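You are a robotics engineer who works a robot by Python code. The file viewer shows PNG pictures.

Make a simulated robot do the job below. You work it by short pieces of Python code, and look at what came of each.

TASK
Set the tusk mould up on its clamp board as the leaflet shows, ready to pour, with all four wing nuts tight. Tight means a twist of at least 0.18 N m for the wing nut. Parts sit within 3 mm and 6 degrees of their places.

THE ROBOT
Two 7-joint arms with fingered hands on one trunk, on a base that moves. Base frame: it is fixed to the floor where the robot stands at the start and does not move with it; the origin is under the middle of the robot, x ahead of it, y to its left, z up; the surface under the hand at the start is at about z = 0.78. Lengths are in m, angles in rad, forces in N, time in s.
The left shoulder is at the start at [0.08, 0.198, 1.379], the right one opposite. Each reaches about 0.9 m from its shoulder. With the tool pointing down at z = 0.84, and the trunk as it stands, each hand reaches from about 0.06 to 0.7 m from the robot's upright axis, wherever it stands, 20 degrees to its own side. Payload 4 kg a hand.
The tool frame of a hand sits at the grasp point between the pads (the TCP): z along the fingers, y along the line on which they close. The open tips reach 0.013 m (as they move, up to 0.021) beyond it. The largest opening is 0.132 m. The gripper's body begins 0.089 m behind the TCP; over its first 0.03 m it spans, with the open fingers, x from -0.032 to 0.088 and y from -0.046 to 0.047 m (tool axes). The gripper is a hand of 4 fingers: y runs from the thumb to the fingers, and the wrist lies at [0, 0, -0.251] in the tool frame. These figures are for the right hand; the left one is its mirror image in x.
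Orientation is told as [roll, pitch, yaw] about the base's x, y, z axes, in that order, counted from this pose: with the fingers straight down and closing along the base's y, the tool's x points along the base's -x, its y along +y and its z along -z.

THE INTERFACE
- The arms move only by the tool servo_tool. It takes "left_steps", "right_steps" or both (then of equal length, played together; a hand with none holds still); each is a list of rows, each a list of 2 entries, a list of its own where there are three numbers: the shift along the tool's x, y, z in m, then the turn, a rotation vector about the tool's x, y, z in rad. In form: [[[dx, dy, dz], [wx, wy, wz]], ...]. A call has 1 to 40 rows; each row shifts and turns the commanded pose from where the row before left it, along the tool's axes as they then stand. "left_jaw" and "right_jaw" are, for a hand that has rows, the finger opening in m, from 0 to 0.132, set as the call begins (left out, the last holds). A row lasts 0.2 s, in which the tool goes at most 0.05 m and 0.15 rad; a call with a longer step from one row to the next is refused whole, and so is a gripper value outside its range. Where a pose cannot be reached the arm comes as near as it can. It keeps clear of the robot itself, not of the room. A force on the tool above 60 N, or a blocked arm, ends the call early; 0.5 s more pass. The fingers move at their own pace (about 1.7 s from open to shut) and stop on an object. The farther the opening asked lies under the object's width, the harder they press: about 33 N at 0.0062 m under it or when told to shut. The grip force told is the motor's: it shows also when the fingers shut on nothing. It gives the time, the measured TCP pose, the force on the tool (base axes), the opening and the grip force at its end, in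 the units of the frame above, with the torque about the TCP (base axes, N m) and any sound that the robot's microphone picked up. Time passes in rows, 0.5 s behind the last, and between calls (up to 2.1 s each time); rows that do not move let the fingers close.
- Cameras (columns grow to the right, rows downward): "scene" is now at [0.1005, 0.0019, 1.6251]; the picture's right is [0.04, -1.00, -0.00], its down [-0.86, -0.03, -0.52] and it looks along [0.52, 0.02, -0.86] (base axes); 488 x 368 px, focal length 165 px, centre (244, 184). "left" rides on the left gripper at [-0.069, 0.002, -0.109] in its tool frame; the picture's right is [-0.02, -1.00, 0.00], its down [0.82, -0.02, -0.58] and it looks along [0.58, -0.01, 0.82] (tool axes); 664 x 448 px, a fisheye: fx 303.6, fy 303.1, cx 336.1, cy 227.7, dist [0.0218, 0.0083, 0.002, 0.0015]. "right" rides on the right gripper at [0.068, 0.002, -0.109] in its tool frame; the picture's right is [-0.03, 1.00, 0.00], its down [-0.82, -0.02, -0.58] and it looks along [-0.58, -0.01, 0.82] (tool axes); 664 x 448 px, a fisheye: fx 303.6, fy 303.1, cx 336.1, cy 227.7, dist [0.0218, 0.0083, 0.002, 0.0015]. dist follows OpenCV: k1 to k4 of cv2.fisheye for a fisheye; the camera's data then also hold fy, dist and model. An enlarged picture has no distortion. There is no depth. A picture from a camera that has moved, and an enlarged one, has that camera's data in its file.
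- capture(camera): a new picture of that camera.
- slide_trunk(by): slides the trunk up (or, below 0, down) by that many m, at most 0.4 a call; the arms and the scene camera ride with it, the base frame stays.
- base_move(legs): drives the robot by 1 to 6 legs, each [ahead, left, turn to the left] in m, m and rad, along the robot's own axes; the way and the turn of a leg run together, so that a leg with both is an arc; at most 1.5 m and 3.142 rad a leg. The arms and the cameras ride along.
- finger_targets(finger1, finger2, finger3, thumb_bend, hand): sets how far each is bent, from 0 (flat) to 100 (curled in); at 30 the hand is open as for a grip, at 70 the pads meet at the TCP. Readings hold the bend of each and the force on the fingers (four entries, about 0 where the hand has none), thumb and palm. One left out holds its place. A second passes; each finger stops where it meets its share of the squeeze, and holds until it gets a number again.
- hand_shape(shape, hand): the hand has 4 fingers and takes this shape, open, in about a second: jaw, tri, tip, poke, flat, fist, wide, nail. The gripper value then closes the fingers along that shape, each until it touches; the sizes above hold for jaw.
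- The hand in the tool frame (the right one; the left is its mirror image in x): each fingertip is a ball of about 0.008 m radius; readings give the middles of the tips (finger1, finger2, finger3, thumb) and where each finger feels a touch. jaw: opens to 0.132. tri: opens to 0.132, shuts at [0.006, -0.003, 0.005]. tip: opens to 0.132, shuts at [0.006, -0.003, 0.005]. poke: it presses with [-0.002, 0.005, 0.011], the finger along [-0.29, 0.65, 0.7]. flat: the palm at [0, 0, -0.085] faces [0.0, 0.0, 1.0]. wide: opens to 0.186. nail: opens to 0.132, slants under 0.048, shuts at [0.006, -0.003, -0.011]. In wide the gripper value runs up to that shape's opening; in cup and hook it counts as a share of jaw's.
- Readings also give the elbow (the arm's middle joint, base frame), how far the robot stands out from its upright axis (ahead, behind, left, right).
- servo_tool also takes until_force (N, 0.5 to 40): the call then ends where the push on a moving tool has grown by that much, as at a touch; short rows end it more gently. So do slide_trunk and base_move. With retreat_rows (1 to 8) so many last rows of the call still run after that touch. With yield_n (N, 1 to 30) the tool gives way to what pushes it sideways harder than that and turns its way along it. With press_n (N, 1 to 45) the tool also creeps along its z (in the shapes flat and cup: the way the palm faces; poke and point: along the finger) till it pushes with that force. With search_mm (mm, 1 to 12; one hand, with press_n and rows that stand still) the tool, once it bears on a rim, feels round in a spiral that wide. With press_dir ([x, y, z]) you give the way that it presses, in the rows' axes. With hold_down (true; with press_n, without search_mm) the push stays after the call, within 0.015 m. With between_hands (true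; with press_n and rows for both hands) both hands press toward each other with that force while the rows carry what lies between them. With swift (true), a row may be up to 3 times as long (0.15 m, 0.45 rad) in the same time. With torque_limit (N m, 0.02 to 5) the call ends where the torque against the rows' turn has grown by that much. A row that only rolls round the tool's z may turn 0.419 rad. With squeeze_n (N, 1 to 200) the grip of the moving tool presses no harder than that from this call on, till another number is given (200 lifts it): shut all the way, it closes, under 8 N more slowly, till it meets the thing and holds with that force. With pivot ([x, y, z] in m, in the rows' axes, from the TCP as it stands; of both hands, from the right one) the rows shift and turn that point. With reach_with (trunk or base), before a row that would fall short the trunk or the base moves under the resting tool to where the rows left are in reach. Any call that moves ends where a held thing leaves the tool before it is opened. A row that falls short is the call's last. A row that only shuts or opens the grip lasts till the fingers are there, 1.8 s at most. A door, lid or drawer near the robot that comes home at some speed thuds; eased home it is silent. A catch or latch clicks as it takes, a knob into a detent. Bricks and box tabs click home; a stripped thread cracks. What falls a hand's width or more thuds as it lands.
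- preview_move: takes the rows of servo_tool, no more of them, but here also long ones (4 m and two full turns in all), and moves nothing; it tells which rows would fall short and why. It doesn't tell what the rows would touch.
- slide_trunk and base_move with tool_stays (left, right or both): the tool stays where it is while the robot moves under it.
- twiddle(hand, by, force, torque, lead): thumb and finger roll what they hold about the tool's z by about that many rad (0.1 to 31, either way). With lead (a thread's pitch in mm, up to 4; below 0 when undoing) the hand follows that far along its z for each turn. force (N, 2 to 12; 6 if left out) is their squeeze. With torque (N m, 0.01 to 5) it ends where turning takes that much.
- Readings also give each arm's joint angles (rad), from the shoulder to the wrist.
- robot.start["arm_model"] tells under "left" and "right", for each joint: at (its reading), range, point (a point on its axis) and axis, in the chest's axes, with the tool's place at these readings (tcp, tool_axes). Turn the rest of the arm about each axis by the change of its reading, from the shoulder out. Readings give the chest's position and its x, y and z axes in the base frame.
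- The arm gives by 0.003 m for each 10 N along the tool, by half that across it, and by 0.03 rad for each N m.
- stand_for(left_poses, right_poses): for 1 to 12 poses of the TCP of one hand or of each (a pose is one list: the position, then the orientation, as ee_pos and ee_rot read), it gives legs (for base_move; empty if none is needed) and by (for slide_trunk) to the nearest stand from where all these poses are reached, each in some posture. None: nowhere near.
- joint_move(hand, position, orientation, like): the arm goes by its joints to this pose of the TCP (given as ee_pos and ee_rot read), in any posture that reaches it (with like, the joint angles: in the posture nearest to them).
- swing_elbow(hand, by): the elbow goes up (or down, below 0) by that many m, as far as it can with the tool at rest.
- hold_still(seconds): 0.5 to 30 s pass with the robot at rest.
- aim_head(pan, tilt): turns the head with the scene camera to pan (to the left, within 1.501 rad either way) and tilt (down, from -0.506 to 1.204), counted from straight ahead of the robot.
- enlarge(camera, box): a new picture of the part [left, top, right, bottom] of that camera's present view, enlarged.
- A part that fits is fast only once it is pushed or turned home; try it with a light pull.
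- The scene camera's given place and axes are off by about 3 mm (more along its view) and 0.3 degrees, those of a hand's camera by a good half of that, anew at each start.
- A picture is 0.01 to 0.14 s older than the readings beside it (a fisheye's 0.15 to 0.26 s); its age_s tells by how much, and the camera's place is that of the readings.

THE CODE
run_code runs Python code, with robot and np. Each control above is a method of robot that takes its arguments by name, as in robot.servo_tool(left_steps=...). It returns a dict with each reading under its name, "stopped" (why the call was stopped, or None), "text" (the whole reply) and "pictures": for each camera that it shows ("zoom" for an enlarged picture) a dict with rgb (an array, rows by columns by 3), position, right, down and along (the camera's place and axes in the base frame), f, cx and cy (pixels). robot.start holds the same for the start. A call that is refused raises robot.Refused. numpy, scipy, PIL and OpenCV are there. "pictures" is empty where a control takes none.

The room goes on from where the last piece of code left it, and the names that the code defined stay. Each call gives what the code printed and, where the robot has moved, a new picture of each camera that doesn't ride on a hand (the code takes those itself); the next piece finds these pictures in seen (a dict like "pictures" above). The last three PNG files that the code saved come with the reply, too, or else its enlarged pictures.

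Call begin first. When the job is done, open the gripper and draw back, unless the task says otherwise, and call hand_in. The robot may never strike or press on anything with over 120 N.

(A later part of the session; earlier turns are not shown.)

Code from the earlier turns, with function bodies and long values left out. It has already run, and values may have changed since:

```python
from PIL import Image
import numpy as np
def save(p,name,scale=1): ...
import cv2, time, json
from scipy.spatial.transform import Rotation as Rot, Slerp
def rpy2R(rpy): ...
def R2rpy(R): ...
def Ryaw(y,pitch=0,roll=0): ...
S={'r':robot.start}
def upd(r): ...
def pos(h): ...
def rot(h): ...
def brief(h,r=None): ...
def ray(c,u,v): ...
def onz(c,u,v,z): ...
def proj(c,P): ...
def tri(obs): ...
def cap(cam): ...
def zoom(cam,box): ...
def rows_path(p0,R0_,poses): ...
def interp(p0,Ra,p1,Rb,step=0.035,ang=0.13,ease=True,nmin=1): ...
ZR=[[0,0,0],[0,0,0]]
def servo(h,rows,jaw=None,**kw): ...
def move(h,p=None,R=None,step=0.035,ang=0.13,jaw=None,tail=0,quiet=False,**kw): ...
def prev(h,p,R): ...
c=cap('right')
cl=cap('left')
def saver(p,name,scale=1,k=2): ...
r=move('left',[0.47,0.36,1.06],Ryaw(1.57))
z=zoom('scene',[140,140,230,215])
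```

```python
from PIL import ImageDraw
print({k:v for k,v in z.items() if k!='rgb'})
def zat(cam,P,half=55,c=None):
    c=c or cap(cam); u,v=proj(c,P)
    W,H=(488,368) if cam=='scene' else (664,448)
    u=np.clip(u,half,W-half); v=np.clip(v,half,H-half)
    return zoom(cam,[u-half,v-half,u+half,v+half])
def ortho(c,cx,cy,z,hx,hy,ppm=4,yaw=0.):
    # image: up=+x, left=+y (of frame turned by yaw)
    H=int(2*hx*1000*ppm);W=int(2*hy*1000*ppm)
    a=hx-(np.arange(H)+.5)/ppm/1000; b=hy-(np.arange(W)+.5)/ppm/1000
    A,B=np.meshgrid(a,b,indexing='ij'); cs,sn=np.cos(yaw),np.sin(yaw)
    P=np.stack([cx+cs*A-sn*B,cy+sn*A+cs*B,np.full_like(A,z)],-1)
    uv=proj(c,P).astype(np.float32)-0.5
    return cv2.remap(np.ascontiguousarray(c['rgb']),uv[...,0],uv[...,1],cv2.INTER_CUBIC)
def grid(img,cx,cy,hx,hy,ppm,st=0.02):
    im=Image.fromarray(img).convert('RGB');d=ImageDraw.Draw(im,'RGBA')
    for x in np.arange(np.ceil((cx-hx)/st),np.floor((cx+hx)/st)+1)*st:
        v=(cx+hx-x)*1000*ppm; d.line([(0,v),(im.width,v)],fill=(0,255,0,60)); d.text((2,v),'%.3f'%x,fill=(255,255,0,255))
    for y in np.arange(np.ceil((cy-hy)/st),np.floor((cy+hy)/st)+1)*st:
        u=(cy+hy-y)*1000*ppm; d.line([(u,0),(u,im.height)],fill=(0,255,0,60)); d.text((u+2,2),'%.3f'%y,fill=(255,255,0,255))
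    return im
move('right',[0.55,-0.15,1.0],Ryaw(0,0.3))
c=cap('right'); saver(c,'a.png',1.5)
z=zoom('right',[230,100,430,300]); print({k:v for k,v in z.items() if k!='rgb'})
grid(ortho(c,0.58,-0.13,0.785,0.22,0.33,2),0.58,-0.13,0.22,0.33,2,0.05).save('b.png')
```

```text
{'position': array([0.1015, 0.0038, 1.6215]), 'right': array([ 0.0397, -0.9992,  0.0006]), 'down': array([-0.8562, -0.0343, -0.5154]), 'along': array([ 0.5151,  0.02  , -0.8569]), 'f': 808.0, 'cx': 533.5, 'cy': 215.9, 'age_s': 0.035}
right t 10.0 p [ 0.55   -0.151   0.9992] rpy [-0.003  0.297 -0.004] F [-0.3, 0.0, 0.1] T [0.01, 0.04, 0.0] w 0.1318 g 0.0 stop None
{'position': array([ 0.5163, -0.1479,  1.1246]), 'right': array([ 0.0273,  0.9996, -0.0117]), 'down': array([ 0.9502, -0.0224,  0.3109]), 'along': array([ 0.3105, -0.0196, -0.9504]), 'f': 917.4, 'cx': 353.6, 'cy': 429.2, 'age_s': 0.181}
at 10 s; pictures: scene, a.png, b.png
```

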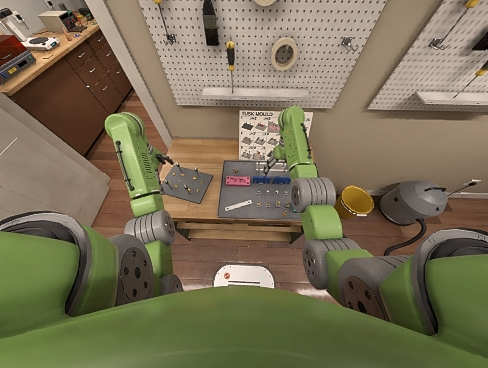

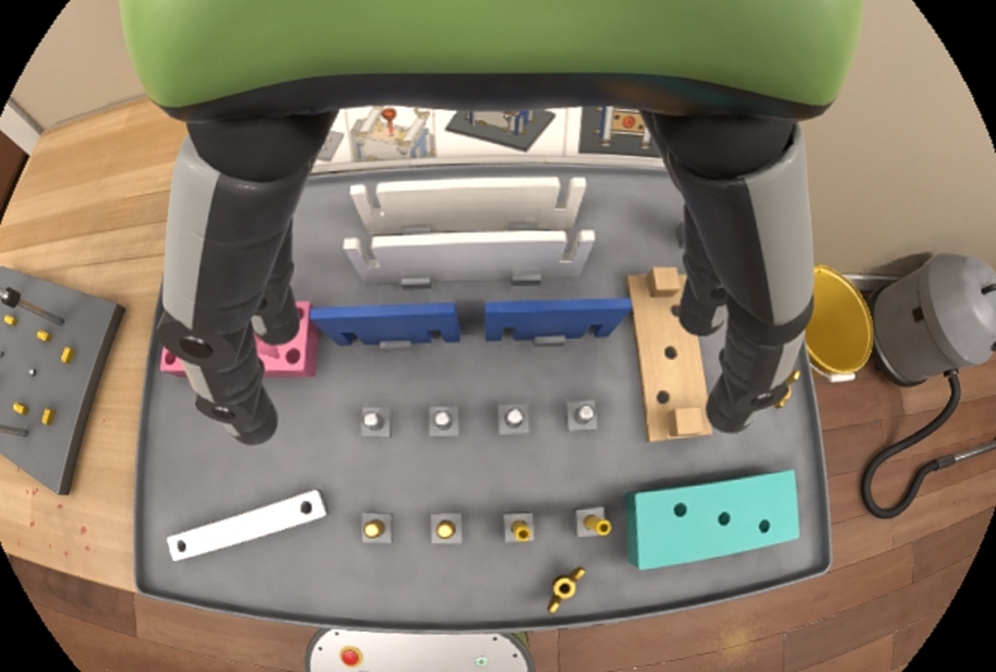

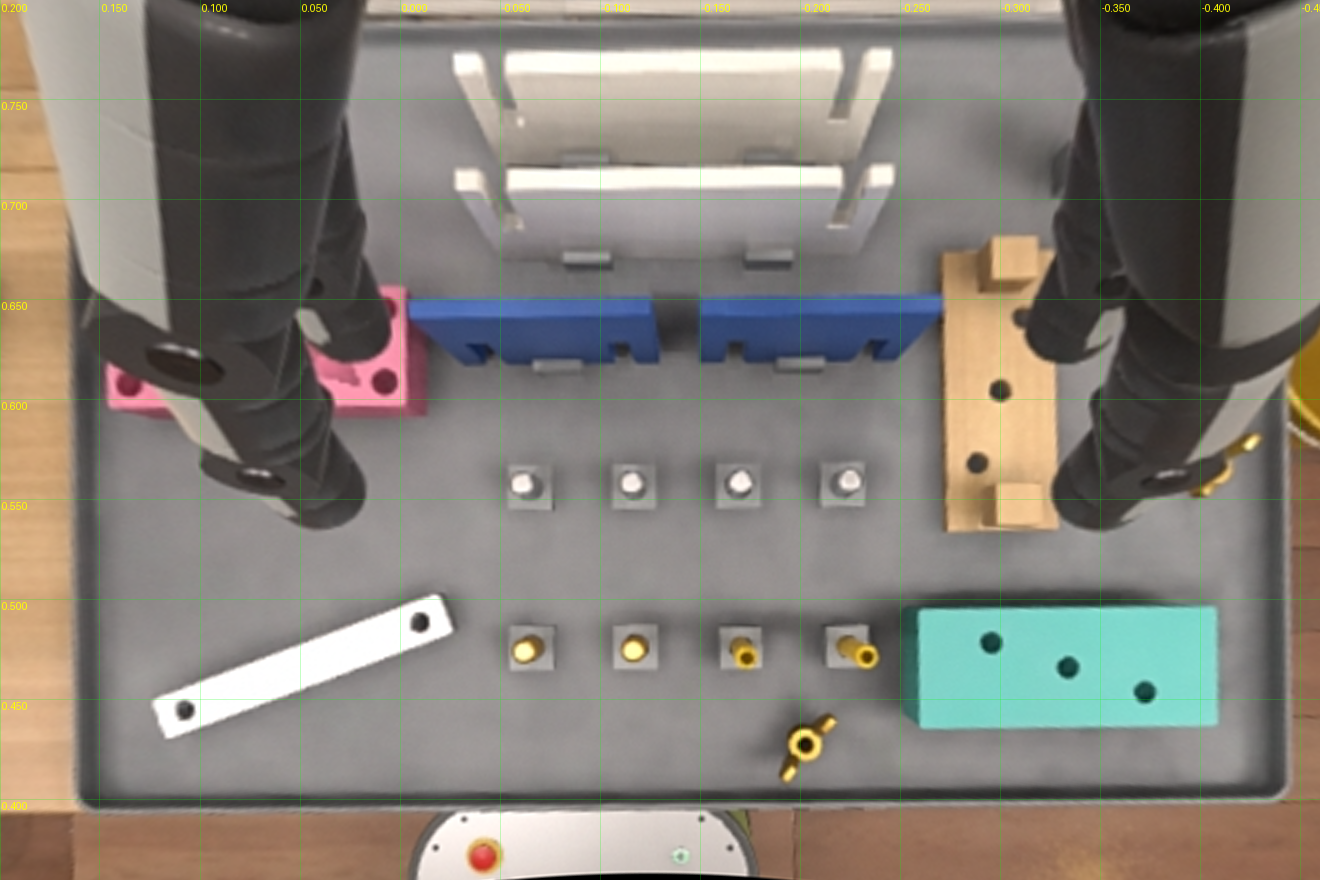

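```python
from scipy.optimize import least_squares
AM=robot.start['arm_model']
def fk(h,q):
    m=AM[h]; R=np.eye(3); t=np.zeros(3); pts=[]
    for i in range(7):
        a=np.array(m['axis'][i]); a=a/np.linalg.norm(a); p=np.array(m['point'][i])
        pts.append(R@p+t)
        Ri=Rot.from_rotvec(a*(q[i]-m['at'][i])).as_matrix()
        t=R@(p-Ri@p)+t; R=R@Ri
    return R@np.array(m['tcp'])+t, R@np.array(m['tool_axes']).T, pts
def ik(h,p,R,q0):
    rg=np.array(AM[h]['range'])
    def f(q):
        pp,RR,_=fk(h,q); return np.r_[(pp-p)*10,Rot.from_matrix(RR.T@R).as_rotvec(),0.002*(q-q0)]
    s=least_squares(f,np.clip(q0,rg[:,0]+1e-3,rg[:,1]-1e-3),bounds=(rg[:,0],rg[:,1]))
    pp,RR,_=fk(h,s.x); return s.x,np.linalg.norm(pp-p)
q=np.array(S['r']['right_joint angles']); print(q,fk('right',q)[0]+S['r']['chest position'],pos('right'))
for zc in (1.43,1.379,1.3,1.2):
  for zt in (0.80,0.9,0.97):
    out=[]
    for d in np.arange(0.2,0.72,0.02):
        qq,e=ik('right',np.array([0.078+d,-0.197,zt-zc]),Ryaw(0),np.array([0,-0.1,0.6,1.2,1.9,2.5,0.]))
        if e<0.001: out.append(round(d,2))
    print(zc,zt,min(out),max(out))
P=[[0.567,-0.41,0.79,0,0,0],[0.66,-0.42,0.79,0,0,0],[0.71,-0.33,0.84,0,0,0],[0.72,-0.136,0.84,0,0,1.57],[0.68,0.40,0.95,0,0,0],[0.54,0.43,0.95,0,0,0],[0.43,-0.2,0.79,0,0,0]]
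print(robot.stand_for(right_poses=P)['text'])
```

```text
[-0.087  0.393  0.944  0.401  1.962  2.765  0.464] [ 0.5493 -0.1502  1.0021] [ 0.55   -0.151   0.9992]
1.43 0.8 0.2 0.52
1.43 0.9 0.2 0.58
1.43 0.97 0.2 0.6
1.379 0.8 0.2 0.56
1.379 0.9 0.2 0.6
1.379 0.97 0.2 0.62
1.3 0.8 0.2 0.6
1.3 0.9 0.2 0.62
1.3 0.97 0.26 0.64
1.2 0.8 0.2 0.62
1.2 0.9 0.42 0.64
1.2 0.97 0.48 0.64
legs: None
by: None
at 10 s; pictures: scene
```

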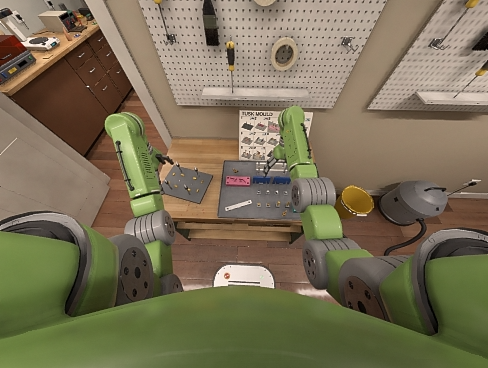

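```python
zb=zoom('scene',[215,160,297,222])
move('left',[0.33,0.42,1.02],Ryaw(2.2))
move('right',[0.48,-0.2,1.0],Ryaw(0,0))
r=upd(robot.base_move(legs=[[0.09,0.28,0]])); print(r['text'][:1500]); print(r['robot x, y, heading'])
```

```text
left t 12.3 p [0.3308 0.4219 1.0221] rpy [0.002 0.    2.197] F [-0.2, 0.1, -0.3] T [-0.01, 0.03, 0.01] w 0.1319 g 0.0 stop None
right t 14.1 p [ 0.4792 -0.1975  1.0009] rpy [ 0.004  0.002 -0.002] F [-0.2, 0.6, -0.6] T [0.0, 0.03, 0.0] w 0.1318 g 0.1 stop None
time: 16.4
left_ee_pos: [0.4175, 0.6966, 1.0249]
left_ee_rot: [-0.002, -0.001, 2.198]
left_ft_force: [0.6, -0.4, -0.1]
left_wrist_torque: [0.0, -0.03, 0.0]
left_grip_width: 0.1319
left_grasp_force: 0.1
left_shape: jaw
left_bend: [30.0, 30.0, 30.0, 30.0]
left_finger forces: [0.0, 0.1, 0.0, 0.1, 0.1, 0.0]
left_fingertips: [[-0.0182, 0.0736, 0.0047], [0.0177, 0.0743, 0.0051], [0.0181, -0.0738, 0.0053], [-0.0173, -0.0735, 0.0056]]
left_joint angles: [0.733, -0.625, 1.414, 1.26, 1.892, 2.812, -1.356]
left_elbow: [0.2036, 0.5085, 1.1642]
right_ee_pos: [0.5678, 0.0782, 0.9988]
right_ee_rot: [0.006, 0.002, 0.0]
right_ft_force: [-1.0, 0.4, -0.1]
right_wrist_torque: [0.0, 0.02, 0.03]
right_grip_width: 0.1318
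right_grasp_force: 0.0
right_shape: jaw
right_bend: [30.0, 30.0, 30.0, 30.0]
right_finger forces: [0.0, 0.0, 0.1, 0.1, 0.0, 0.0]
right_fingertips: [[0.0179, 0.0744, 0.0045], [-0.0169, 0.0743, 0.0049], [-0.018, -0.074, 0.0052], [0.0177, -0.0742, 0.005]]
right_joint angles: [0.005, -0.356, 1.33, 0.974, 2.126, 2.543, 0.552]
right_elbow: [0.2687, 0.0787, 1.1735]
trunk travel left (down, up): [-0.805, 0.035]
robot x, y, heading: [0.0907, 0.2736, 0.005]
stands out: [0.538, 0.275, 0.5, 0.284]
chest position: [0.0905, 0.2746, 1.3952]
chest axes: [[1.0, 0.0021, -0.0004], [-0.0021, 1.0, 0.0024], [0.0004, -0.0024, 1.0]]
head pan, tilt: [0.04, 1.026]
[0.0907, 0.2736, 0.005]
at 16 s; pictures: scene, 035_zoom.png
```

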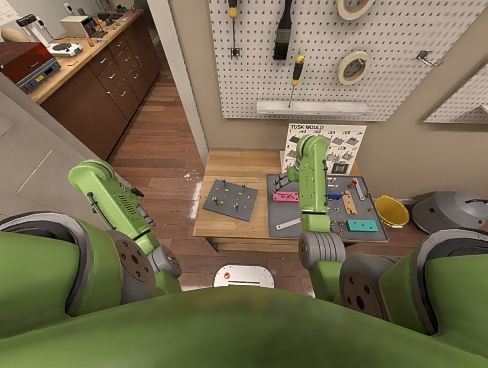

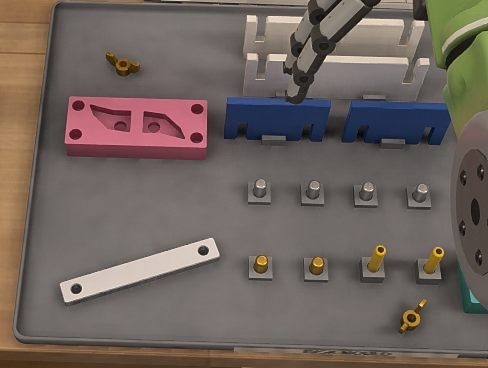

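```python
r=upd(robot.slide_trunk(by=-0.05)); brief('right'); print(r['chest position'])
move('right',[0.60,0.065,0.91],Ryaw(0,0.15))
c=cap('right'); saver(c,'a.png',1.2)
z=zat('right',[0.62,0.065,0.805],half=115,c=c); saver(z,'b.png',1.5)
```

```text
right t 17.6 p [0.5672 0.0814 0.9506] rpy [0.002 0.002 0.   ] F [-0.3, 0.3, -0.9] T [0.01, -0.02, 0.0] w 0.1318 g 0.1 stop None
[0.0905, 0.2781, 1.3467]
right t 18.5 p [0.6024 0.0645 0.9085] rpy [-0.001  0.154 -0.001] F [0.1, 0.5, -0.4] T [0.03, 0.0, 0.0] w 0.1318 g 0.1 stop None
at 18 s; pictures: scene, a.png, b.png
```

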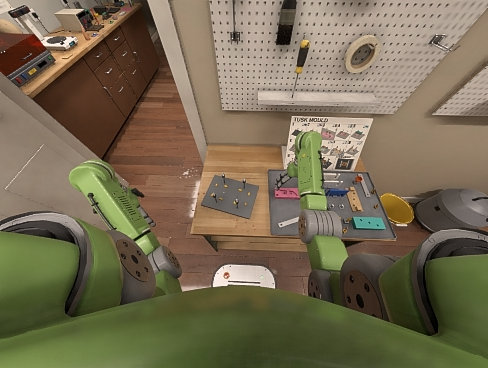

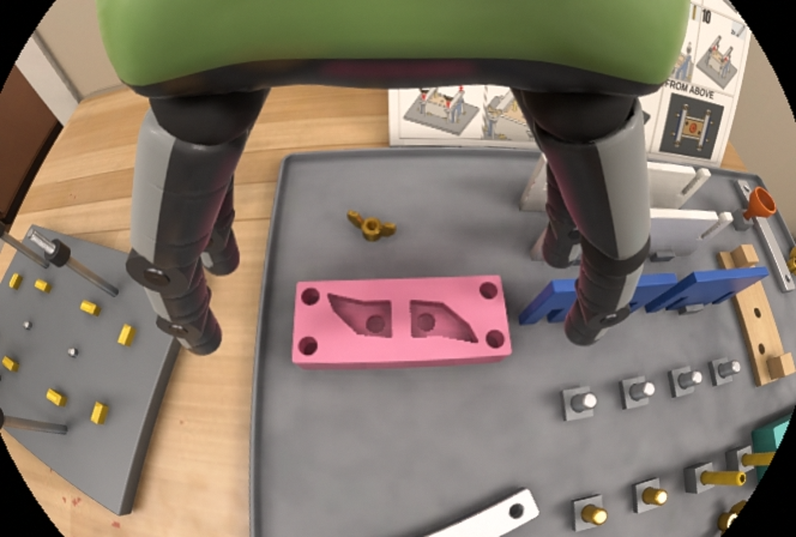

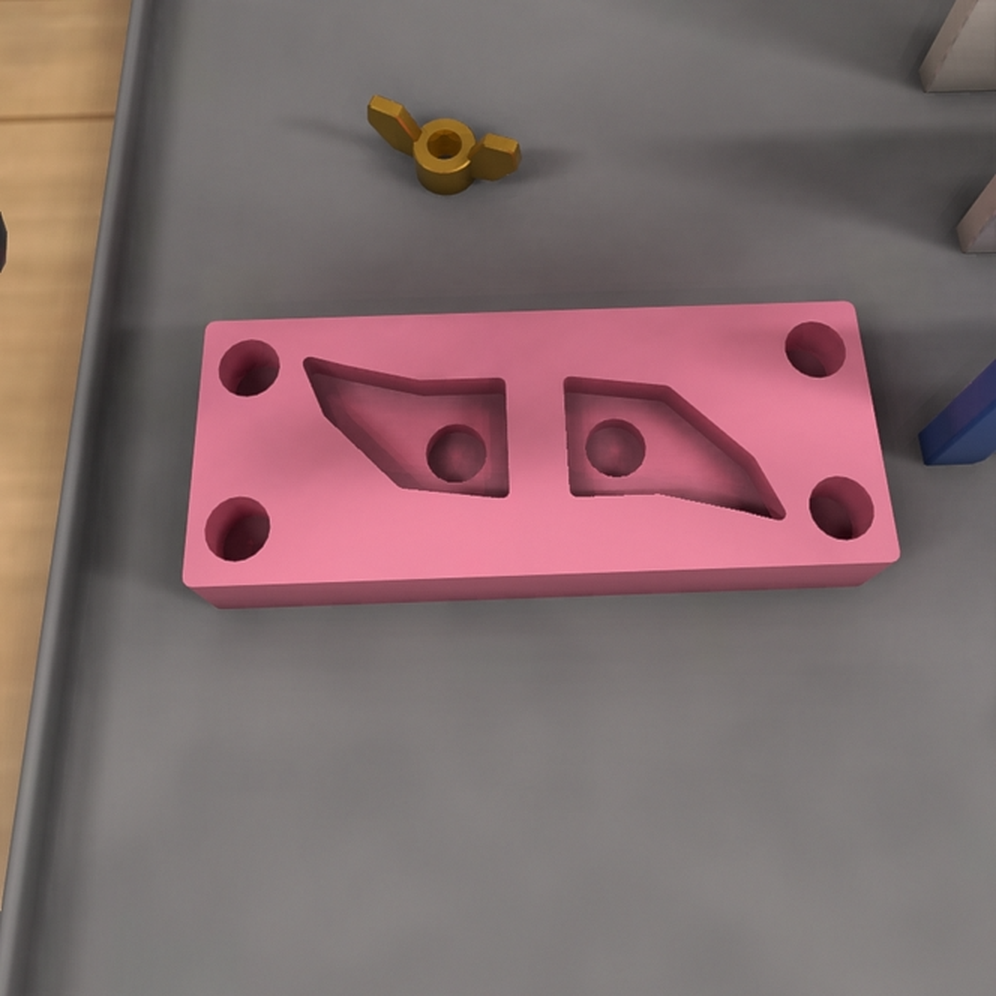

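```python
from scipy.ndimage import map_coordinates, gaussian_filter
r=robot.capture(camera='right'); print(r.keys()); print(r['text'])
def circ(c,rad,n=24,a0=0,a1=2*np.pi):
    a=a0+(np.arange(n)+.5)/n*(a1-a0)
    return np.c_[c[0]+rad*np.cos(a),c[1]+rad*np.sin(a),np.full(n,c[2])],np.c_[-np.sin(a),np.cos(a),np.zeros(n)]
def seg(a,b,n=12,m=0.06):
    a=np.array(a,float);b=np.array(b,float);t=np.linspace(m,1-m,n)[:,None]
    return a+(b-a)*t,np.tile((b-a)/np.linalg.norm(b-a),(n,1))
def cat(L): return np.vstack([l[0] for l in L]),np.vstack([l[1] for l in L])
def rect(hx,hy,z,nx=16,ny=8,m=0.08):
    return [seg([-hx,hy,z],[hx,hy,z],nx,m),seg([hx,hy,z],[hx,-hy,z],ny,m),seg([hx,-hy,z],[-hx,-hy,z],nx,m),seg([-hx,-hy,z],[-hx,hy,z],ny,m)]
def xf(pose,P,T=None):
    R=Rot.from_euler('xyz',pose[3:6]).as_matrix()
    return (P@R.T+pose[:3]) if T is None else (P@R.T+pose[:3],T@R.T)
def prep(c):
    if 'g' not in c: c['g']=np.stack([gaussian_filter(c['rgb'][...,k].astype(np.float32),0.8) for k in range(3)])
    return c['g']
def find_edges(c,P,T,rng,thr=3.0):
    g=prep(c); uv=proj(c,P); t=proj(c,P+T*1e-4)-uv; t/=np.linalg.norm(t,axis=1,keepdims=True)+1e-12
    n=np.c_[-t[:,1],t[:,0]]; s=np.arange(-rng-1,rng+1.01,0.5)
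    prof=0
    for o in (-1.5,0,1.5):
        q=uv[:,None]+n[:,None]*s[None,:,None]+t[:,None]*o-0.5
        prof=prof+np.stack([map_coordinates(g[k],[q[...,1],q[...,0]],order=1,mode='nearest') for k in range(3)],-1)/3
    G=np.linalg.norm(prof[:,2:]-prof[:,:-2],axis=-1); ss=s[1:-1]
    k=np.argmax((G*np.exp(-0.5*(ss/(rng*0.9))**2))[:,1:-1],1)+1; i=np.arange(len(k))
    for _ in range(3):
        k=np.clip(k+(G[i,k+1]>G[i,k]).astype(int)-(G[i,k-1]>G[i,k]).astype(int),1,len(ss)-2)
    a,b,d=G[i,k-1],G[i,k],G[i,k+1]; den=a-2*b+d
    off=ss[k]+0.5*np.clip(0.5*(a-d)/np.where(np.abs(den)<1e-6,-1e-6,den),-1,1)
    H,W=g.shape[1:]
    ok=(b>thr)&(uv[:,0]>4)&(uv[:,0]<W-4)&(uv[:,1]>4)&(uv[:,1]<H-4)&(b>=a)&(b>=d)
    return uv+n*off[:,None],n,ok
def fit(model,x0,cams,free=None,rngs=(12,6,3,2),prior=None,thr=3.0,verbose=True):
    # model(x,c)->P,T ; prior: array of sigmas (inf = none)
    x=np.array(x0,float); x00=x.copy(); free=np.arange(len(x)) if free is None else np.array(free)
    for rng in rngs:
        obs=[find_edges(c,*model(x,c),rng,thr) for c in cams]
        def f(y):
            xx=x.copy(); xx[free]=y
            e=[(((proj(c,model(xx,c)[0])-q)*n).sum(1))[ok] for c,(q,n,ok) in zip(cams,obs)]
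            if prior is not None: e.append(((xx-x00)/np.array(prior))[free])
            return np.concatenate(e)
        s=least_squares(f,x[free],loss='cauchy',f_scale=max(0.5,rng/4),x_scale='jac'); x[free]=s.x
    e=s.fun; J=s.jac
    try: sd=np.sqrt(np.diag(np.linalg.inv(J.T@J)))*max(0.3,1.48*np.median(np.abs(e)))
    except Exception: sd=None
    if verbose: print('fit n',len(e),'of',sum(len(o[2]) for o in obs),'med px %.2f'%np.median(np.abs(e)),'in1px %.2f'%np.mean(np.abs(e)<1),'x',x,'sd*1e3',None if sd is None else np.round(sd*1e3,2))
    return x
def overlay(c,Ps,name,scale=1.5,k=None,crop=None):
    im=Image.fromarray(c['rgb']).resize((int(c['rgb'].shape[1]*scale),int(c['rgb'].shape[0]*scale)),Image.LANCZOS); d=ImageDraw.Draw(im)
    cols=[(0,255,0),(255,0,0),(0,200,255),(255,255,0)]
    if isinstance(Ps,np.ndarray): Ps=[Ps]
    for j,P in enumerate(Ps):
        for u,v in proj(c,np.atleast_2d(P))*scale: d.ellipse([u-1.2,v-1.2,u+1.2,v+1.2],fill=cols[j%4])
    if k is None: k=0 if c['rgb'].shape[1]==488 else 2
    if k==2: im=im.rotate(180)
    if name: im.save(name)
    return im
def px(c,u,v,scale=1.5):  # pixel of a saved (turned) picture -> raw pixel
    H,W=c['rgb'].shape[:2]; return W-u/scale,H-v/scale
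for (u,v) in [(249,368),(815,349),(237,528),(841,508)]: print(onz(z,*px(z,u,v),0.807))
def m_pink(x,c=None):
    hx,hy,a,b,rr=x[6:11]
    L=rect(hx,hy,0)+[circ([i*a,j*b,0],rr,16) for i in(-1,1) for j in(-1,1)]
    return xf(x[:6],*cat(L))
H4=np.array([onz(z,*px(z,u,v),0.807) for (u,v) in [(249,368),(815,349),(237,528),(841,508)]])
x0=np.r_[H4.mean(0),0,0,np.pi/2,0.07,0.028,0.06,0.017,0.0063]
xp=fit(m_pink,x0,[z],free=[0,1,5,6,7,8,9,10]); overlay(z,m_pink(xp)[0],'a.png')
```

```text
dict_keys(['stopped', 'text', 'taken', 'pictures'])
taken
[0.6393 0.1167 0.807 ]
[ 0.641  -0.0017  0.807 ]
[0.606  0.1164 0.807 ]
[ 0.6072 -0.002   0.807 ]
fit n 112 of 112 med px 0.10 in1px 1.00 x [0.6233 0.0572 0.807  0.     0.     1.583  0.0691 0.0276 0.0592 0.0168 0.0063] sd*1e3 [0.01 0.01 0.25 0.03 0.02 0.02 0.02 0.01]
at 18 s; pictures: a.png
```

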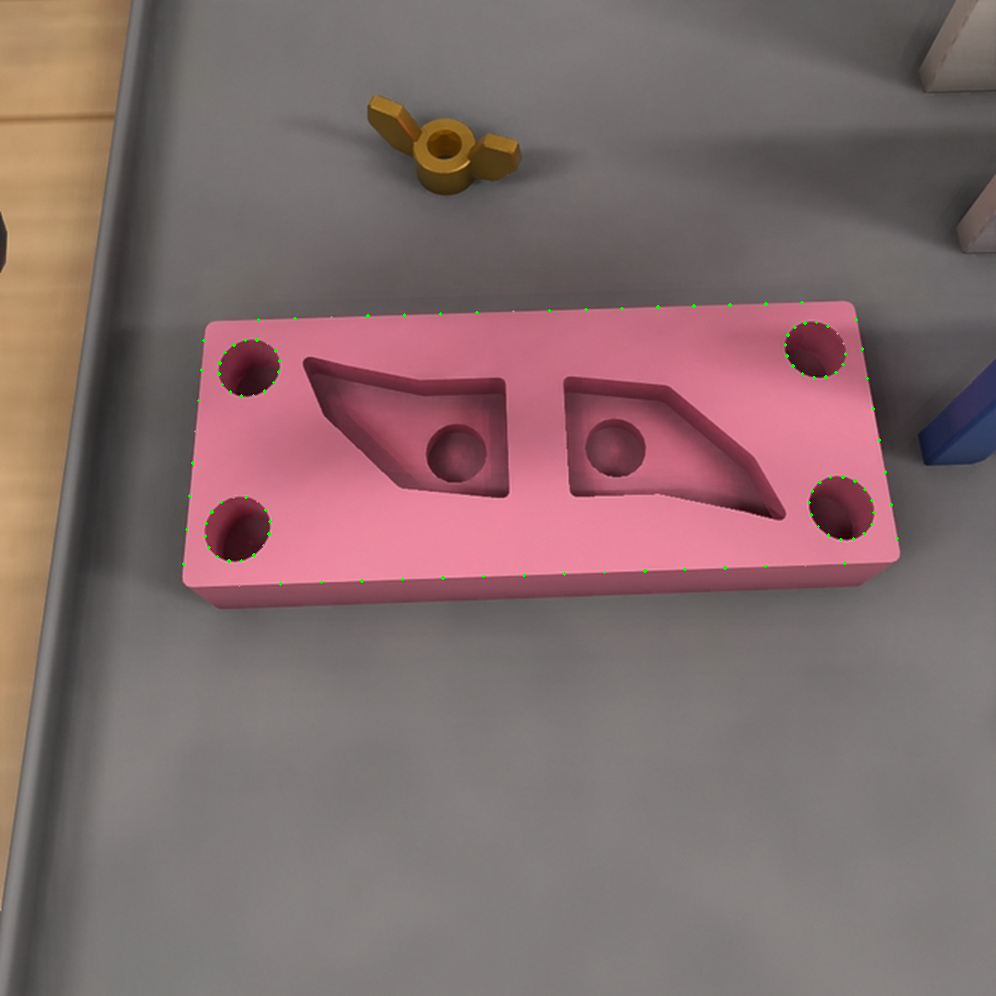

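```python
CMD={'right':(pos('right'),rot('right')),'left':(pos('left'),rot('left'))}
def cmove(h,p,R,step=0.035,ang=0.13,jaw=None,tail=0,quiet=False,**kw):
    p0,Ra=CMD[h]; p=np.array(p,float)
    rows=rows_path(p0,Ra,interp(p0,Ra,p,R,step,ang))+[ZR]*tail
    for i in range(0,len(rows),40):
        r=servo(h,rows[i:i+40],jaw=jaw if i==0 else None,**kw)
        if r['stopped']: break
    CMD[h]=(p,R)
    e=np.linalg.norm(pos(h)-p)
    if r['stopped'] or e>0.008:
        print('!! off by',pos(h)-p,r['stopped'],[l for l in r['text'].split('\n') if 'short' in l]); CMD[h]=(pos(h),rot(h))
    if not quiet: brief(h)
    return r
PK=np.array([0.6233,0.0572,0.805])
views=[(0,0,0,0.11,-0.03),(0,0.35,0,0.12,-0.04),(0,-0.3,0,0.13,-0.03),(0,0,0.3,0.15,-0.04),(0,0,-0.3,0.15,-0.04),(0,0.1,0,0.18,-0.05),
(-0.8,0,0,0.11,-0.02),(-1.57,0,0,0.11,-0.02),(-1.57,0.25,0,0.14,-0.03),(-2.3,0,0,0.11,-0.02),(-1.57,0,0.25,0.14,-0.03),(-0.8,0.1,0,0.15,-0.05),(0,0,0,0.11,-0.03),
(0.8,0,0,0.11,-0.02),(1.57,0,0,0.11,-0.02),(1.57,0.25,0,0.14,-0.03),(2.3,0,0,0.11,-0.02),(2.8,0,0,0.11,0.0),(1.57,0,-0.25,0.14,-0.03),(0.8,0.1,0,0.15,-0.05),(0,0,0,0.11,-0.03)]
CAL=[]
for yaw,pi,ro,d,xo in views:
    R=Ryaw(yaw,pi,ro); p=PK-R@np.array([xo,0,d])
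    t=prev('right',p,R)
    if 'every row' not in t: print('skip',yaw,pi,ro,t[:150]); continue
    r=cmove('right',p,R,quiet=True,tail=1)
    c=cap('right'); pts=m_pink(xp)[0]; uv=proj(c,pts); lo=uv.min(0)-12; hi=uv.max(0)+12
    z=zoom('right',[max(lo[0],0),max(lo[1],0),min(hi[0],664),min(hi[1],448)])
    CAL.append(dict(z=z,p=pos('right'),R=rot('right'),cp=CMD['right'][0],cR=CMD['right'][1],q=r['right_joint angles'],ch=r['chest position'],ca=r['chest axes']))
    print(yaw,pi,ro,'read-cmd mm',np.round((pos('right')-p)*1e3,1),'mrad',np.round(Rot.from_matrix(rot('right')@R.T).as_rotvec()*1e3,1),r['chest position'])
save(CAL[-1]['z'],'a.png',0.5)
```

```text
0 0 0 read-cmd mm [-0.6  0.2  1.5] mrad [4. 0. 1.] [0.0935, 0.2783, 1.348]
0 0.35 0 read-cmd mm [-0.6  0.9  0.4] mrad [ 0.9 -6.   1.7] [0.0933, 0.2782, 1.348]
0 -0.3 0 read-cmd mm [-0.4 -1.4 -0. ] mrad [ 1.9 -3.   1.6] [0.0919, 0.279, 1.3468]
0 0 0.3 read-cmd mm [-1.4 -1.3 -0. ] mrad [ 2. -7. -1.] [0.0906, 0.2782, 1.3471]
0 0 -0.3 read-cmd mm [-0.2 -0.5  0.3] mrad [ 0. -8. -0.] [0.0911, 0.2792, 1.3505]
0 0.1 0 read-cmd mm [-0.5  0.3  0.6] mrad [ 3.  -9.   6.7] [0.0914, 0.2794, 1.3558]
-0.8 0 0 read-cmd mm [-1.  -0.8  0.2] mrad [ 2.  -7.8 -1. ] [0.0916, 0.279, 1.3556]
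-1.57 0 0 read-cmd mm [ 0.2 -0.7  0.3] mrad [ 1. -6. -0.] [0.0917, 0.2791, 1.3556]
-1.57 0.25 0 read-cmd mm [ 0.1 -1.2  0.1] mrad [3. 0. 3.] [0.0915, 0.2791, 1.3532]
-2.3 0 0 read-cmd mm [ 0.6 -0.2  0.7] mrad [5.6 0.3 1. ] [0.0916, 0.279, 1.3532]
-1.57 0 0.25 read-cmd mm [-0.2 -0.6  0.5] mrad [ 3. -3.  3.] [0.0915, 0.2796, 1.3487]
-0.8 0.1 0 read-cmd mm [-0.1 -1.2  0.6] mrad [-0.1 -4.2  3.7] [0.0919, 0.2785, 1.3717]
0 0 0 read-cmd mm [ 0.  -0.3 -0.3] mrad [-2. -5.  5.] [0.0915, 0.2781, 1.3721]
0.8 0 0 read-cmd mm [ 0.8 -1.1  0.2] mrad [ 2.2 -2.1  6. ] [0.092, 0.278, 1.372]
1.57 0 0 read-cmd mm [-1.9 -0.3  1.4] mrad [3. 1. 4.] [0.0916, 0.278, 1.3721]
1.57 0.25 0 read-cmd mm [-0.1 -0.3  1.3] mrad [-2.  -5.8  1.5] [0.0916, 0.2793, 1.3699]
2.3 0 0 read-cmd mm [ 0.2 -1.5  1.1] mrad [ 1.  -7.1  3. ] [0.0913, 0.2782, 1.3667]
2.8 0 0 read-cmd mm [ 1.1 -0.2  2.5] mrad [-0.1 -6.3  5. ] [0.0911, 0.2784, 1.3667]
1.57 0 -0.25 read-cmd mm [-1.  -1.5  0.5] mrad [ 1. -8. -4.] [0.0915, 0.2784, 1.3632]
0.8 0.1 0 read-cmd mm [-0.6  0.  -0. ] mrad [ 4.3 -5.6  0.1] [0.0926, 0.2794, 1.3638]
0 0 0 read-cmd mm [ 0.8 -0.1  0.9] mrad [ 0. -2.  1.] [0.0919, 0.2794, 1.3581]
at 52 s; pictures: scene, a.png
```

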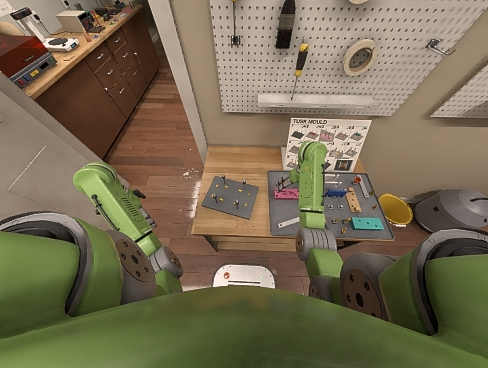

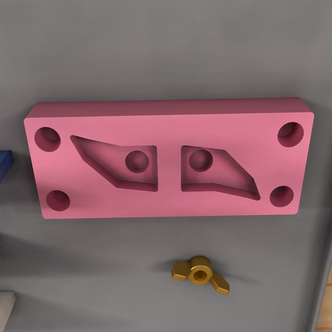

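```python
def T4(p,R):
    T=np.eye(4);T[:3,:3]=R;T[:3,3]=p;return T
def P2T(x): return T4(x[:3],Rot.from_euler('xyz',x[3:6]).as_matrix())
def T2P(T): return np.r_[T[:3,3],Rot.from_matrix(T[:3,:3]).as_euler('xyz')]
def V2T(v): return T4(v[:3],Rot.from_rotvec(v[3:6]).as_matrix())
def T2V(T): return np.r_[T[:3,3],Rot.from_matrix(T[:3,:3]).as_rotvec()]
def camT(c):
    U,_,Vt=np.linalg.svd(np.c_[c['right'],c['down'],c['along']]); return T4(c['position'],U@Vt)
inv=np.linalg.inv
dims=[]
for k in CAL:
    x0=np.r_[PK,0,0,1.583,0.07,0.028,0.06,0.017,0.0064]
    x=fit(m_pink,x0,[k['z']],free=[0,1,2,5],rngs=(20,10),verbose=False)
    x=fit(m_pink,x,[k['z']],free=[0,1,2,3,4,5,7,8,9,10],rngs=(6,3,2),verbose=False); dims.append(x[6:])
    k['x']=x
print(np.median(dims,0)*1e3,np.std(dims,0)*1e3)
for k in CAL:
    x=k['x'].copy(); x[6:]=np.median(dims,0); k['x']=fit(m_pink,x,[k['z']],free=range(6),rngs=(3,2),verbose=False)
    k['co']=inv(camT(k['z']))@P2T(k['x']); k['tc']=inv(T4(k['p'],k['R']))@camT(k['z'])
    print(np.round(k['x'][:3]*1e3,1),np.round(k['x'][3:6]*1e3,1),'| tc',np.round(k['tc'][:3,3]*1e3,1),np.round(T2V(k['tc'])[3:],4))
```

```text
[70.     28.0125 59.9752 16.9913  6.3912] [0.     0.1118 0.0868 0.1158 0.0641]
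[623.7  58.8 803.7] [   2.6    1.6 1578.1] | tc [  68.4    1.2 -107.4] [-0.4775 -0.4911  1.5425]
[621.6  57.9 804.5] [   0.7    1.6 1580.2] | tc [  67.6   -0.3 -109. ] [-0.4779 -0.4904  1.5415]
[624.8  59.6 805.5] [  -0.3    1.4 1576.9] | tc [  69.2    3.7 -108. ] [-0.4775 -0.4913  1.5412]
[621.8  59.5 805.9] [  -3.1    4.1 1580.7] | tc [  68.7    0.8 -108.4] [-0.4778 -0.4883  1.54  ]
[622.7  56.5 805.4] [   0.6    0.  1578.1] | tc [  68.1    1.5 -108.8] [-0.4733 -0.4924  1.5417]
[621.9  60.  805. ] [  -0.2    3.8 1579.4] | tc [  69.6    1.4 -108. ] [-0.4775 -0.4903  1.5418]
[621.9  57.6 805. ] [  -2.     0.7 1577. ] | tc [  68.9    2.1 -108.6] [-0.4772 -0.4898  1.5425]
[621.   56.5 805.1] [  -3.7    2.4 1546.6] | tc [  68.5    0.4 -108.2] [-0.4793 -0.4903  1.5413]
[620.5  57.5 804.3] [   0.8    1.8 1578.7] | tc [  68.     0.5 -108.3] [-0.478  -0.489   1.5437]
[618.5  57.5 805.7] [   1.6    1.1 1575. ] | tc [  67.6    0.8 -108.1] [-0.48  -0.492  1.541]
[621.2  55.1 806.2] [   2.6    1.1 1574.1] | tc [  66.9    1.  -109.9] [-0.477  -0.4939  1.5418]
[621.2  56.6 805.1] [   2.7    0.8 1587.1] | tc [  68.9    0.4 -107.9] [-0.4755 -0.4897  1.5374]
[622.7  59.9 804.9] [  -3.3    0.  1580. ] | tc [  69.5    1.6 -108.7] [-0.4787 -0.4899  1.5435]
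[621.7  61.  804.8] [  -3.5   -1.4 1605.6] | tc [  70.5    3.2 -108.5] [-0.4789 -0.4918  1.5409]
[619.5  60.7 805.8] [   2.6   -3.  1576.8] | tc [  69.4    1.3 -107.8] [-0.4738 -0.4908  1.5401]
[620.8  59.1 805.5] [   1.9    0.6 1578. ] | tc [  69.7    1.7 -108.4] [-0.4782 -0.4903  1.5393]
[619.6  60.7 805.3] [  -1.3    0.6 1576.3] | tc [  68.     1.1 -108.3] [-0.4793 -0.4888  1.542 ]
[619.6  58.  801.4] [  35.2  -40.5 1593.9] | tc [  66.     2.  -107.1] [-0.4792 -0.4902  1.542 ]
[622.   60.3 806.1] [  -5.4   -0.8 1558.1] | tc [  68.     2.  -108.2] [-0.4796 -0.4875  1.5408]
[622.8  59.8 806.2] [   2.    -1.3 1560.8] | tc [  69.1    1.1 -109.5] [-0.4777 -0.4922  1.5417]
[622.7  58.6 804.5] [   2.2    3.4 1566.7] | tc [  69.4    1.1 -108.3] [-0.4786 -0.4888  1.5396]
at 52 s; pictures: none, as the robot has not moved
```

```python
PD=[0.07,0.028,0.06,0.017,0.0064]
def quality(model,x,c,rng=2):
    P,T=model(x,c); q,n,ok=find_edges(c,P,T,rng); e=((proj(c,P)-q)*n).sum(1); return np.mean(ok&(np.abs(e)<0.7))
for k in CAL:
    best=None
    for s in range(6):
        x0=np.r_[k['x'][:2],0.8052,0,0,1.578,PD]
        if s: x0[:2]+=np.random.randn(2)*0.0008
        x=fit(m_pink,x0,[k['z']],free=[0,1,2],rngs=(8,5,3),verbose=False)
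        x=fit(m_pink,x,[k['z']],free=range(6),rngs=(4,3,2,2),verbose=False)
        qv=quality(m_pink,x,k['z'])
        if best is None or qv>best[0]: best=(qv,x)
        if qv>0.9: break
    k['q_'],k['x']=best; k['co']=inv(camT(k['z']))@P2T(k['x'])
print([round(k['q_'],2) for k in CAL])
G=[k for k in CAL if k['q_']>0.7]
def handeye(getT,X0,extra=False):
    def f(v,full=False):
        X=X0@V2T(v[:6]); O=P2T(np.r_[PK,0,0,1.578]+v[6:12]); E=[]
        for k in G:
            Tt=O@inv(k['co'])@inv(X); Tm=getT(k)
            if extra: Tm=V2T(v[12:18])@Tm
            E.append(np.r_[(Tm[:3,3]-Tt[:3,3])*1e3,Rot.from_matrix(Tm[:3,:3]@Tt[:3,:3].T).as_rotvec()*1e3])
        E=np.array(E)
        return E if full else (E/[.6,.6,.6,2,2,2]).ravel()
    s=least_squares(f,np.zeros(12)); return s.x,f(s.x,True),np.sqrt(np.diag(inv(s.jac.T@s.jac)))
TC0=V2T(np.mean([T2V(k['tc']) for k in CAL],0)); print('TC0',T2V(TC0))
for name,g,X0 in [('cam',lambda k:camT(k['z']),np.eye(4)),('read',lambda k:T4(k['p'],k['R']),TC0),('cmd',lambda k:T4(k['cp'],k['cR']),TC0)]:
    v,E,sd=handeye(g,X0); print(name,np.round(v*1e3,2),'\n  res sd',E.std(0),'\n  sd',np.round(sd*1e3,2))
    if name=='read': vr=v
    if name=='cmd': print(np.round(E,1))
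    if name=='cam': vc=v
```

```text
[np.float64(1.0), np.float64(1.0), np.float64(1.0), np.float64(1.0), np.float64(1.0), np.float64(1.0), np.float64(1.0), np.float64(1.0), np.float64(1.0), np.float64(1.0), np.float64(1.0), np.float64(1.0), np.float64(1.0), np.float64(1.0), np.float64(1.0), np.float64(1.0), np.float64(1.0), np.float64(0.18), np.float64(1.0), np.float64(1.0), np.float64(1.0)]
TC0 [ 0.0686  0.0014 -0.1084 -0.4777 -0.4904  1.5413]
cam [-0.02  0.68 -4.87  0.01 -1.08  2.91 -2.65  1.34  4.57 -0.77  0.74 -5.31] 
  res sd [ 0.9997  0.9367  0.6315  1.5027  2.474  11.3933] 
  sd [0.22 0.43 0.66 0.5  1.14 1.72 0.19 0.19 0.77 0.49 0.5  1.98]
read [-0.28  1.44 -5.92  0.01  1.31 -0.76 -2.23  1.74  5.84 -0.84  0.6  -0.88] 
  res sd [ 0.7997  0.7455  0.5721  1.8883  3.067  11.4828] 
  sd [0.26 0.43 0.66 0.51 1.31 2.02 0.17 0.16 0.77 0.5  0.51 2.35]
cmd [ 0.29  2.06 -7.02 -0.02 -0.22  0.32 -2.54  2.2   6.49  3.61  2.53 -4.39] 
  res sd [ 0.4719  0.3714  0.6045  2.6342  2.4982 10.1235] 
  sd [0.26 0.43 0.66 0.51 1.31 2.03 0.17 0.16 0.77 0.5  0.51 2.35]
[[  0.8  -0.4  -1.6  -2.8  -1.7   4.6]
 [ -0.1  -0.5  -0.4  -0.    2.1   4.8]
 [  0.2  -0.6   0.1  -0.1  -1.1   1.8]
 [ -0.3  -0.    1.   -4.5  -0.7   5.6]
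 [ -1.3  -0.4  -0.3   6.6   3.1   6. ]
 [  0.1   0.6   0.1  -4.3   3.6  -0.8]
 [ -0.2  -0.1   0.   -0.6   1.3   5.1]
 [  0.9   0.2   0.4   0.5  -0.3 -27.4]
 [  0.5   0.1   0.2  -2.2  -1.2   3.9]
 [  0.    0.3   0.5  -1.7  -3.    0. ]
 [  0.2   0.2  -0.4   0.3  -0.8  -0.9]
 [  0.   -0.6   0.7   2.4   0.3   5.7]
 [ -0.2   0.3   0.1   3.1  -2.8   2.9]
 [  0.4   0.4  -0.5   0.5  -4.3  25.6]
 [ -0.    0.6   0.4  -0.8   1.1  -1.8]
 [ -0.1   0.3  -0.4   2.9   3.4   0.7]
 [ -0.1   0.2  -0.3   1.9   1.4  -0.5]
 [ -0.6  -0.2   0.9   2.7  -4.2 -13.2]
 [  0.4  -0.3   0.5  -1.1   4.6 -12.6]
 [ -0.6  -0.   -1.   -1.9  -0.6 -10.4]]
at 52 s; pictures: none, as the robot has not moved
```

```python
def look_pink():
    c=cap('right'); pts=m_pink(xp)[0]; uv=proj(c,pts); lo=uv.min(0)-12; hi=uv.max(0)+12
    z=zoom('right',[max(lo[0],0),max(lo[1],0),min(hi[0],664),min(hi[1],448)])
    best=None
    for s in range(6):
        x0=np.r_[0.6215,0.0585,0.8052,0,0,1.578,PD]
        if s: x0[:2]+=np.random.randn(2)*0.0015
        x=fit(m_pink,x0,[z],free=[0,1,2,5],rngs=(14,8,5,3),verbose=False)
        x=fit(m_pink,x,[z],free=range(6),rngs=(4,3,2,2),verbose=False)
        qv=quality(m_pink,x,z)
        if best is None or qv>best[0]: best=(qv,x)
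        if qv>0.9: break
    return z,best[1],best[0]
for yaw in (0.8,0,-0.8):
    R=Ryaw(yaw); p=PK-R@np.array([-0.02,0,0.11])
    r=cmove('right',p,R,quiet=True)
    for i in range(3):
        z,x,qv=look_pink(); print(yaw,S['r']['time'],'age',z['age_s'],np.round(x[:6]*1e3,1),round(qv,2),S['r']['right_ee_rot'],pos('right'),z['position'])
        upd(robot.hold_still(seconds=0.5))
```

```text
0.8 54.2 age 0.176 [ 621.8   60.4  803.9    0.9    0.4 1598.6] 1.0 [0.004, -0.004, 0.807] [0.608  0.0423 0.9152] [ 0.5599 -0.0073  1.0227]
0.8 54.7 age 0.185 [ 622.2   60.8  804.6   -1.6    2.2 1577.2] 1.0 [0.004, -0.004, 0.803] [0.6075 0.0426 0.9147] [ 0.5599 -0.0064  1.0237]
0.8 55.2 age 0.195 [ 622.4   60.7  805.3   -1.8    2.3 1577.7] 1.0 [0.004, -0.004, 0.803] [0.6077 0.0428 0.9147] [ 0.5601 -0.0063  1.0237]
0 57.5 age 0.205 [ 623.    59.9  806.7   -1.8    0.4 1548.3] 1.0 [0.0, -0.001, -0.003] [0.6027 0.0583 0.9158] [0.5342 0.0592 1.0251]
0 58.0 age 0.181 [ 621.7   58.4  805.2   -0.9    1.2 1579.9] 1.0 [0.001, -0.001, 0.001] [0.6025 0.0581 0.9157] [0.5331 0.0577 1.0246]
0 58.5 age 0.191 [ 621.7   58.5  805.3   -1.1    1.5 1579.3] 1.0 [0.001, -0.001, 0.001] [0.6025 0.0581 0.9157] [0.5331 0.0577 1.0247]
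-0.8 60.9 age 0.185 [ 621.9   58.2  803.9    1.2   -1.5 1573. ] 1.0 [0.0, 0.001, -0.799] [0.6086 0.0704 0.9152] [0.5619 0.1216 1.023 ]
-0.8 61.4 age 0.194 [ 621.5   58.   804.3    0.9   -1.2 1581.3] 1.0 [0.002, 0.002, -0.796] [0.6085 0.07   0.9151] [0.5616 0.1211 1.023 ]
-0.8 61.9 age 0.203 [ 621.6   58.   804.2    0.3   -1.5 1580.8] 1.0 [0.002, 0.002, -0.796] [0.6085 0.07   0.9151] [0.5616 0.1211 1.0229]
at 62 s; pictures: scene, 153_zoom.png, 156_zoom.png, 159_zoom.png
```

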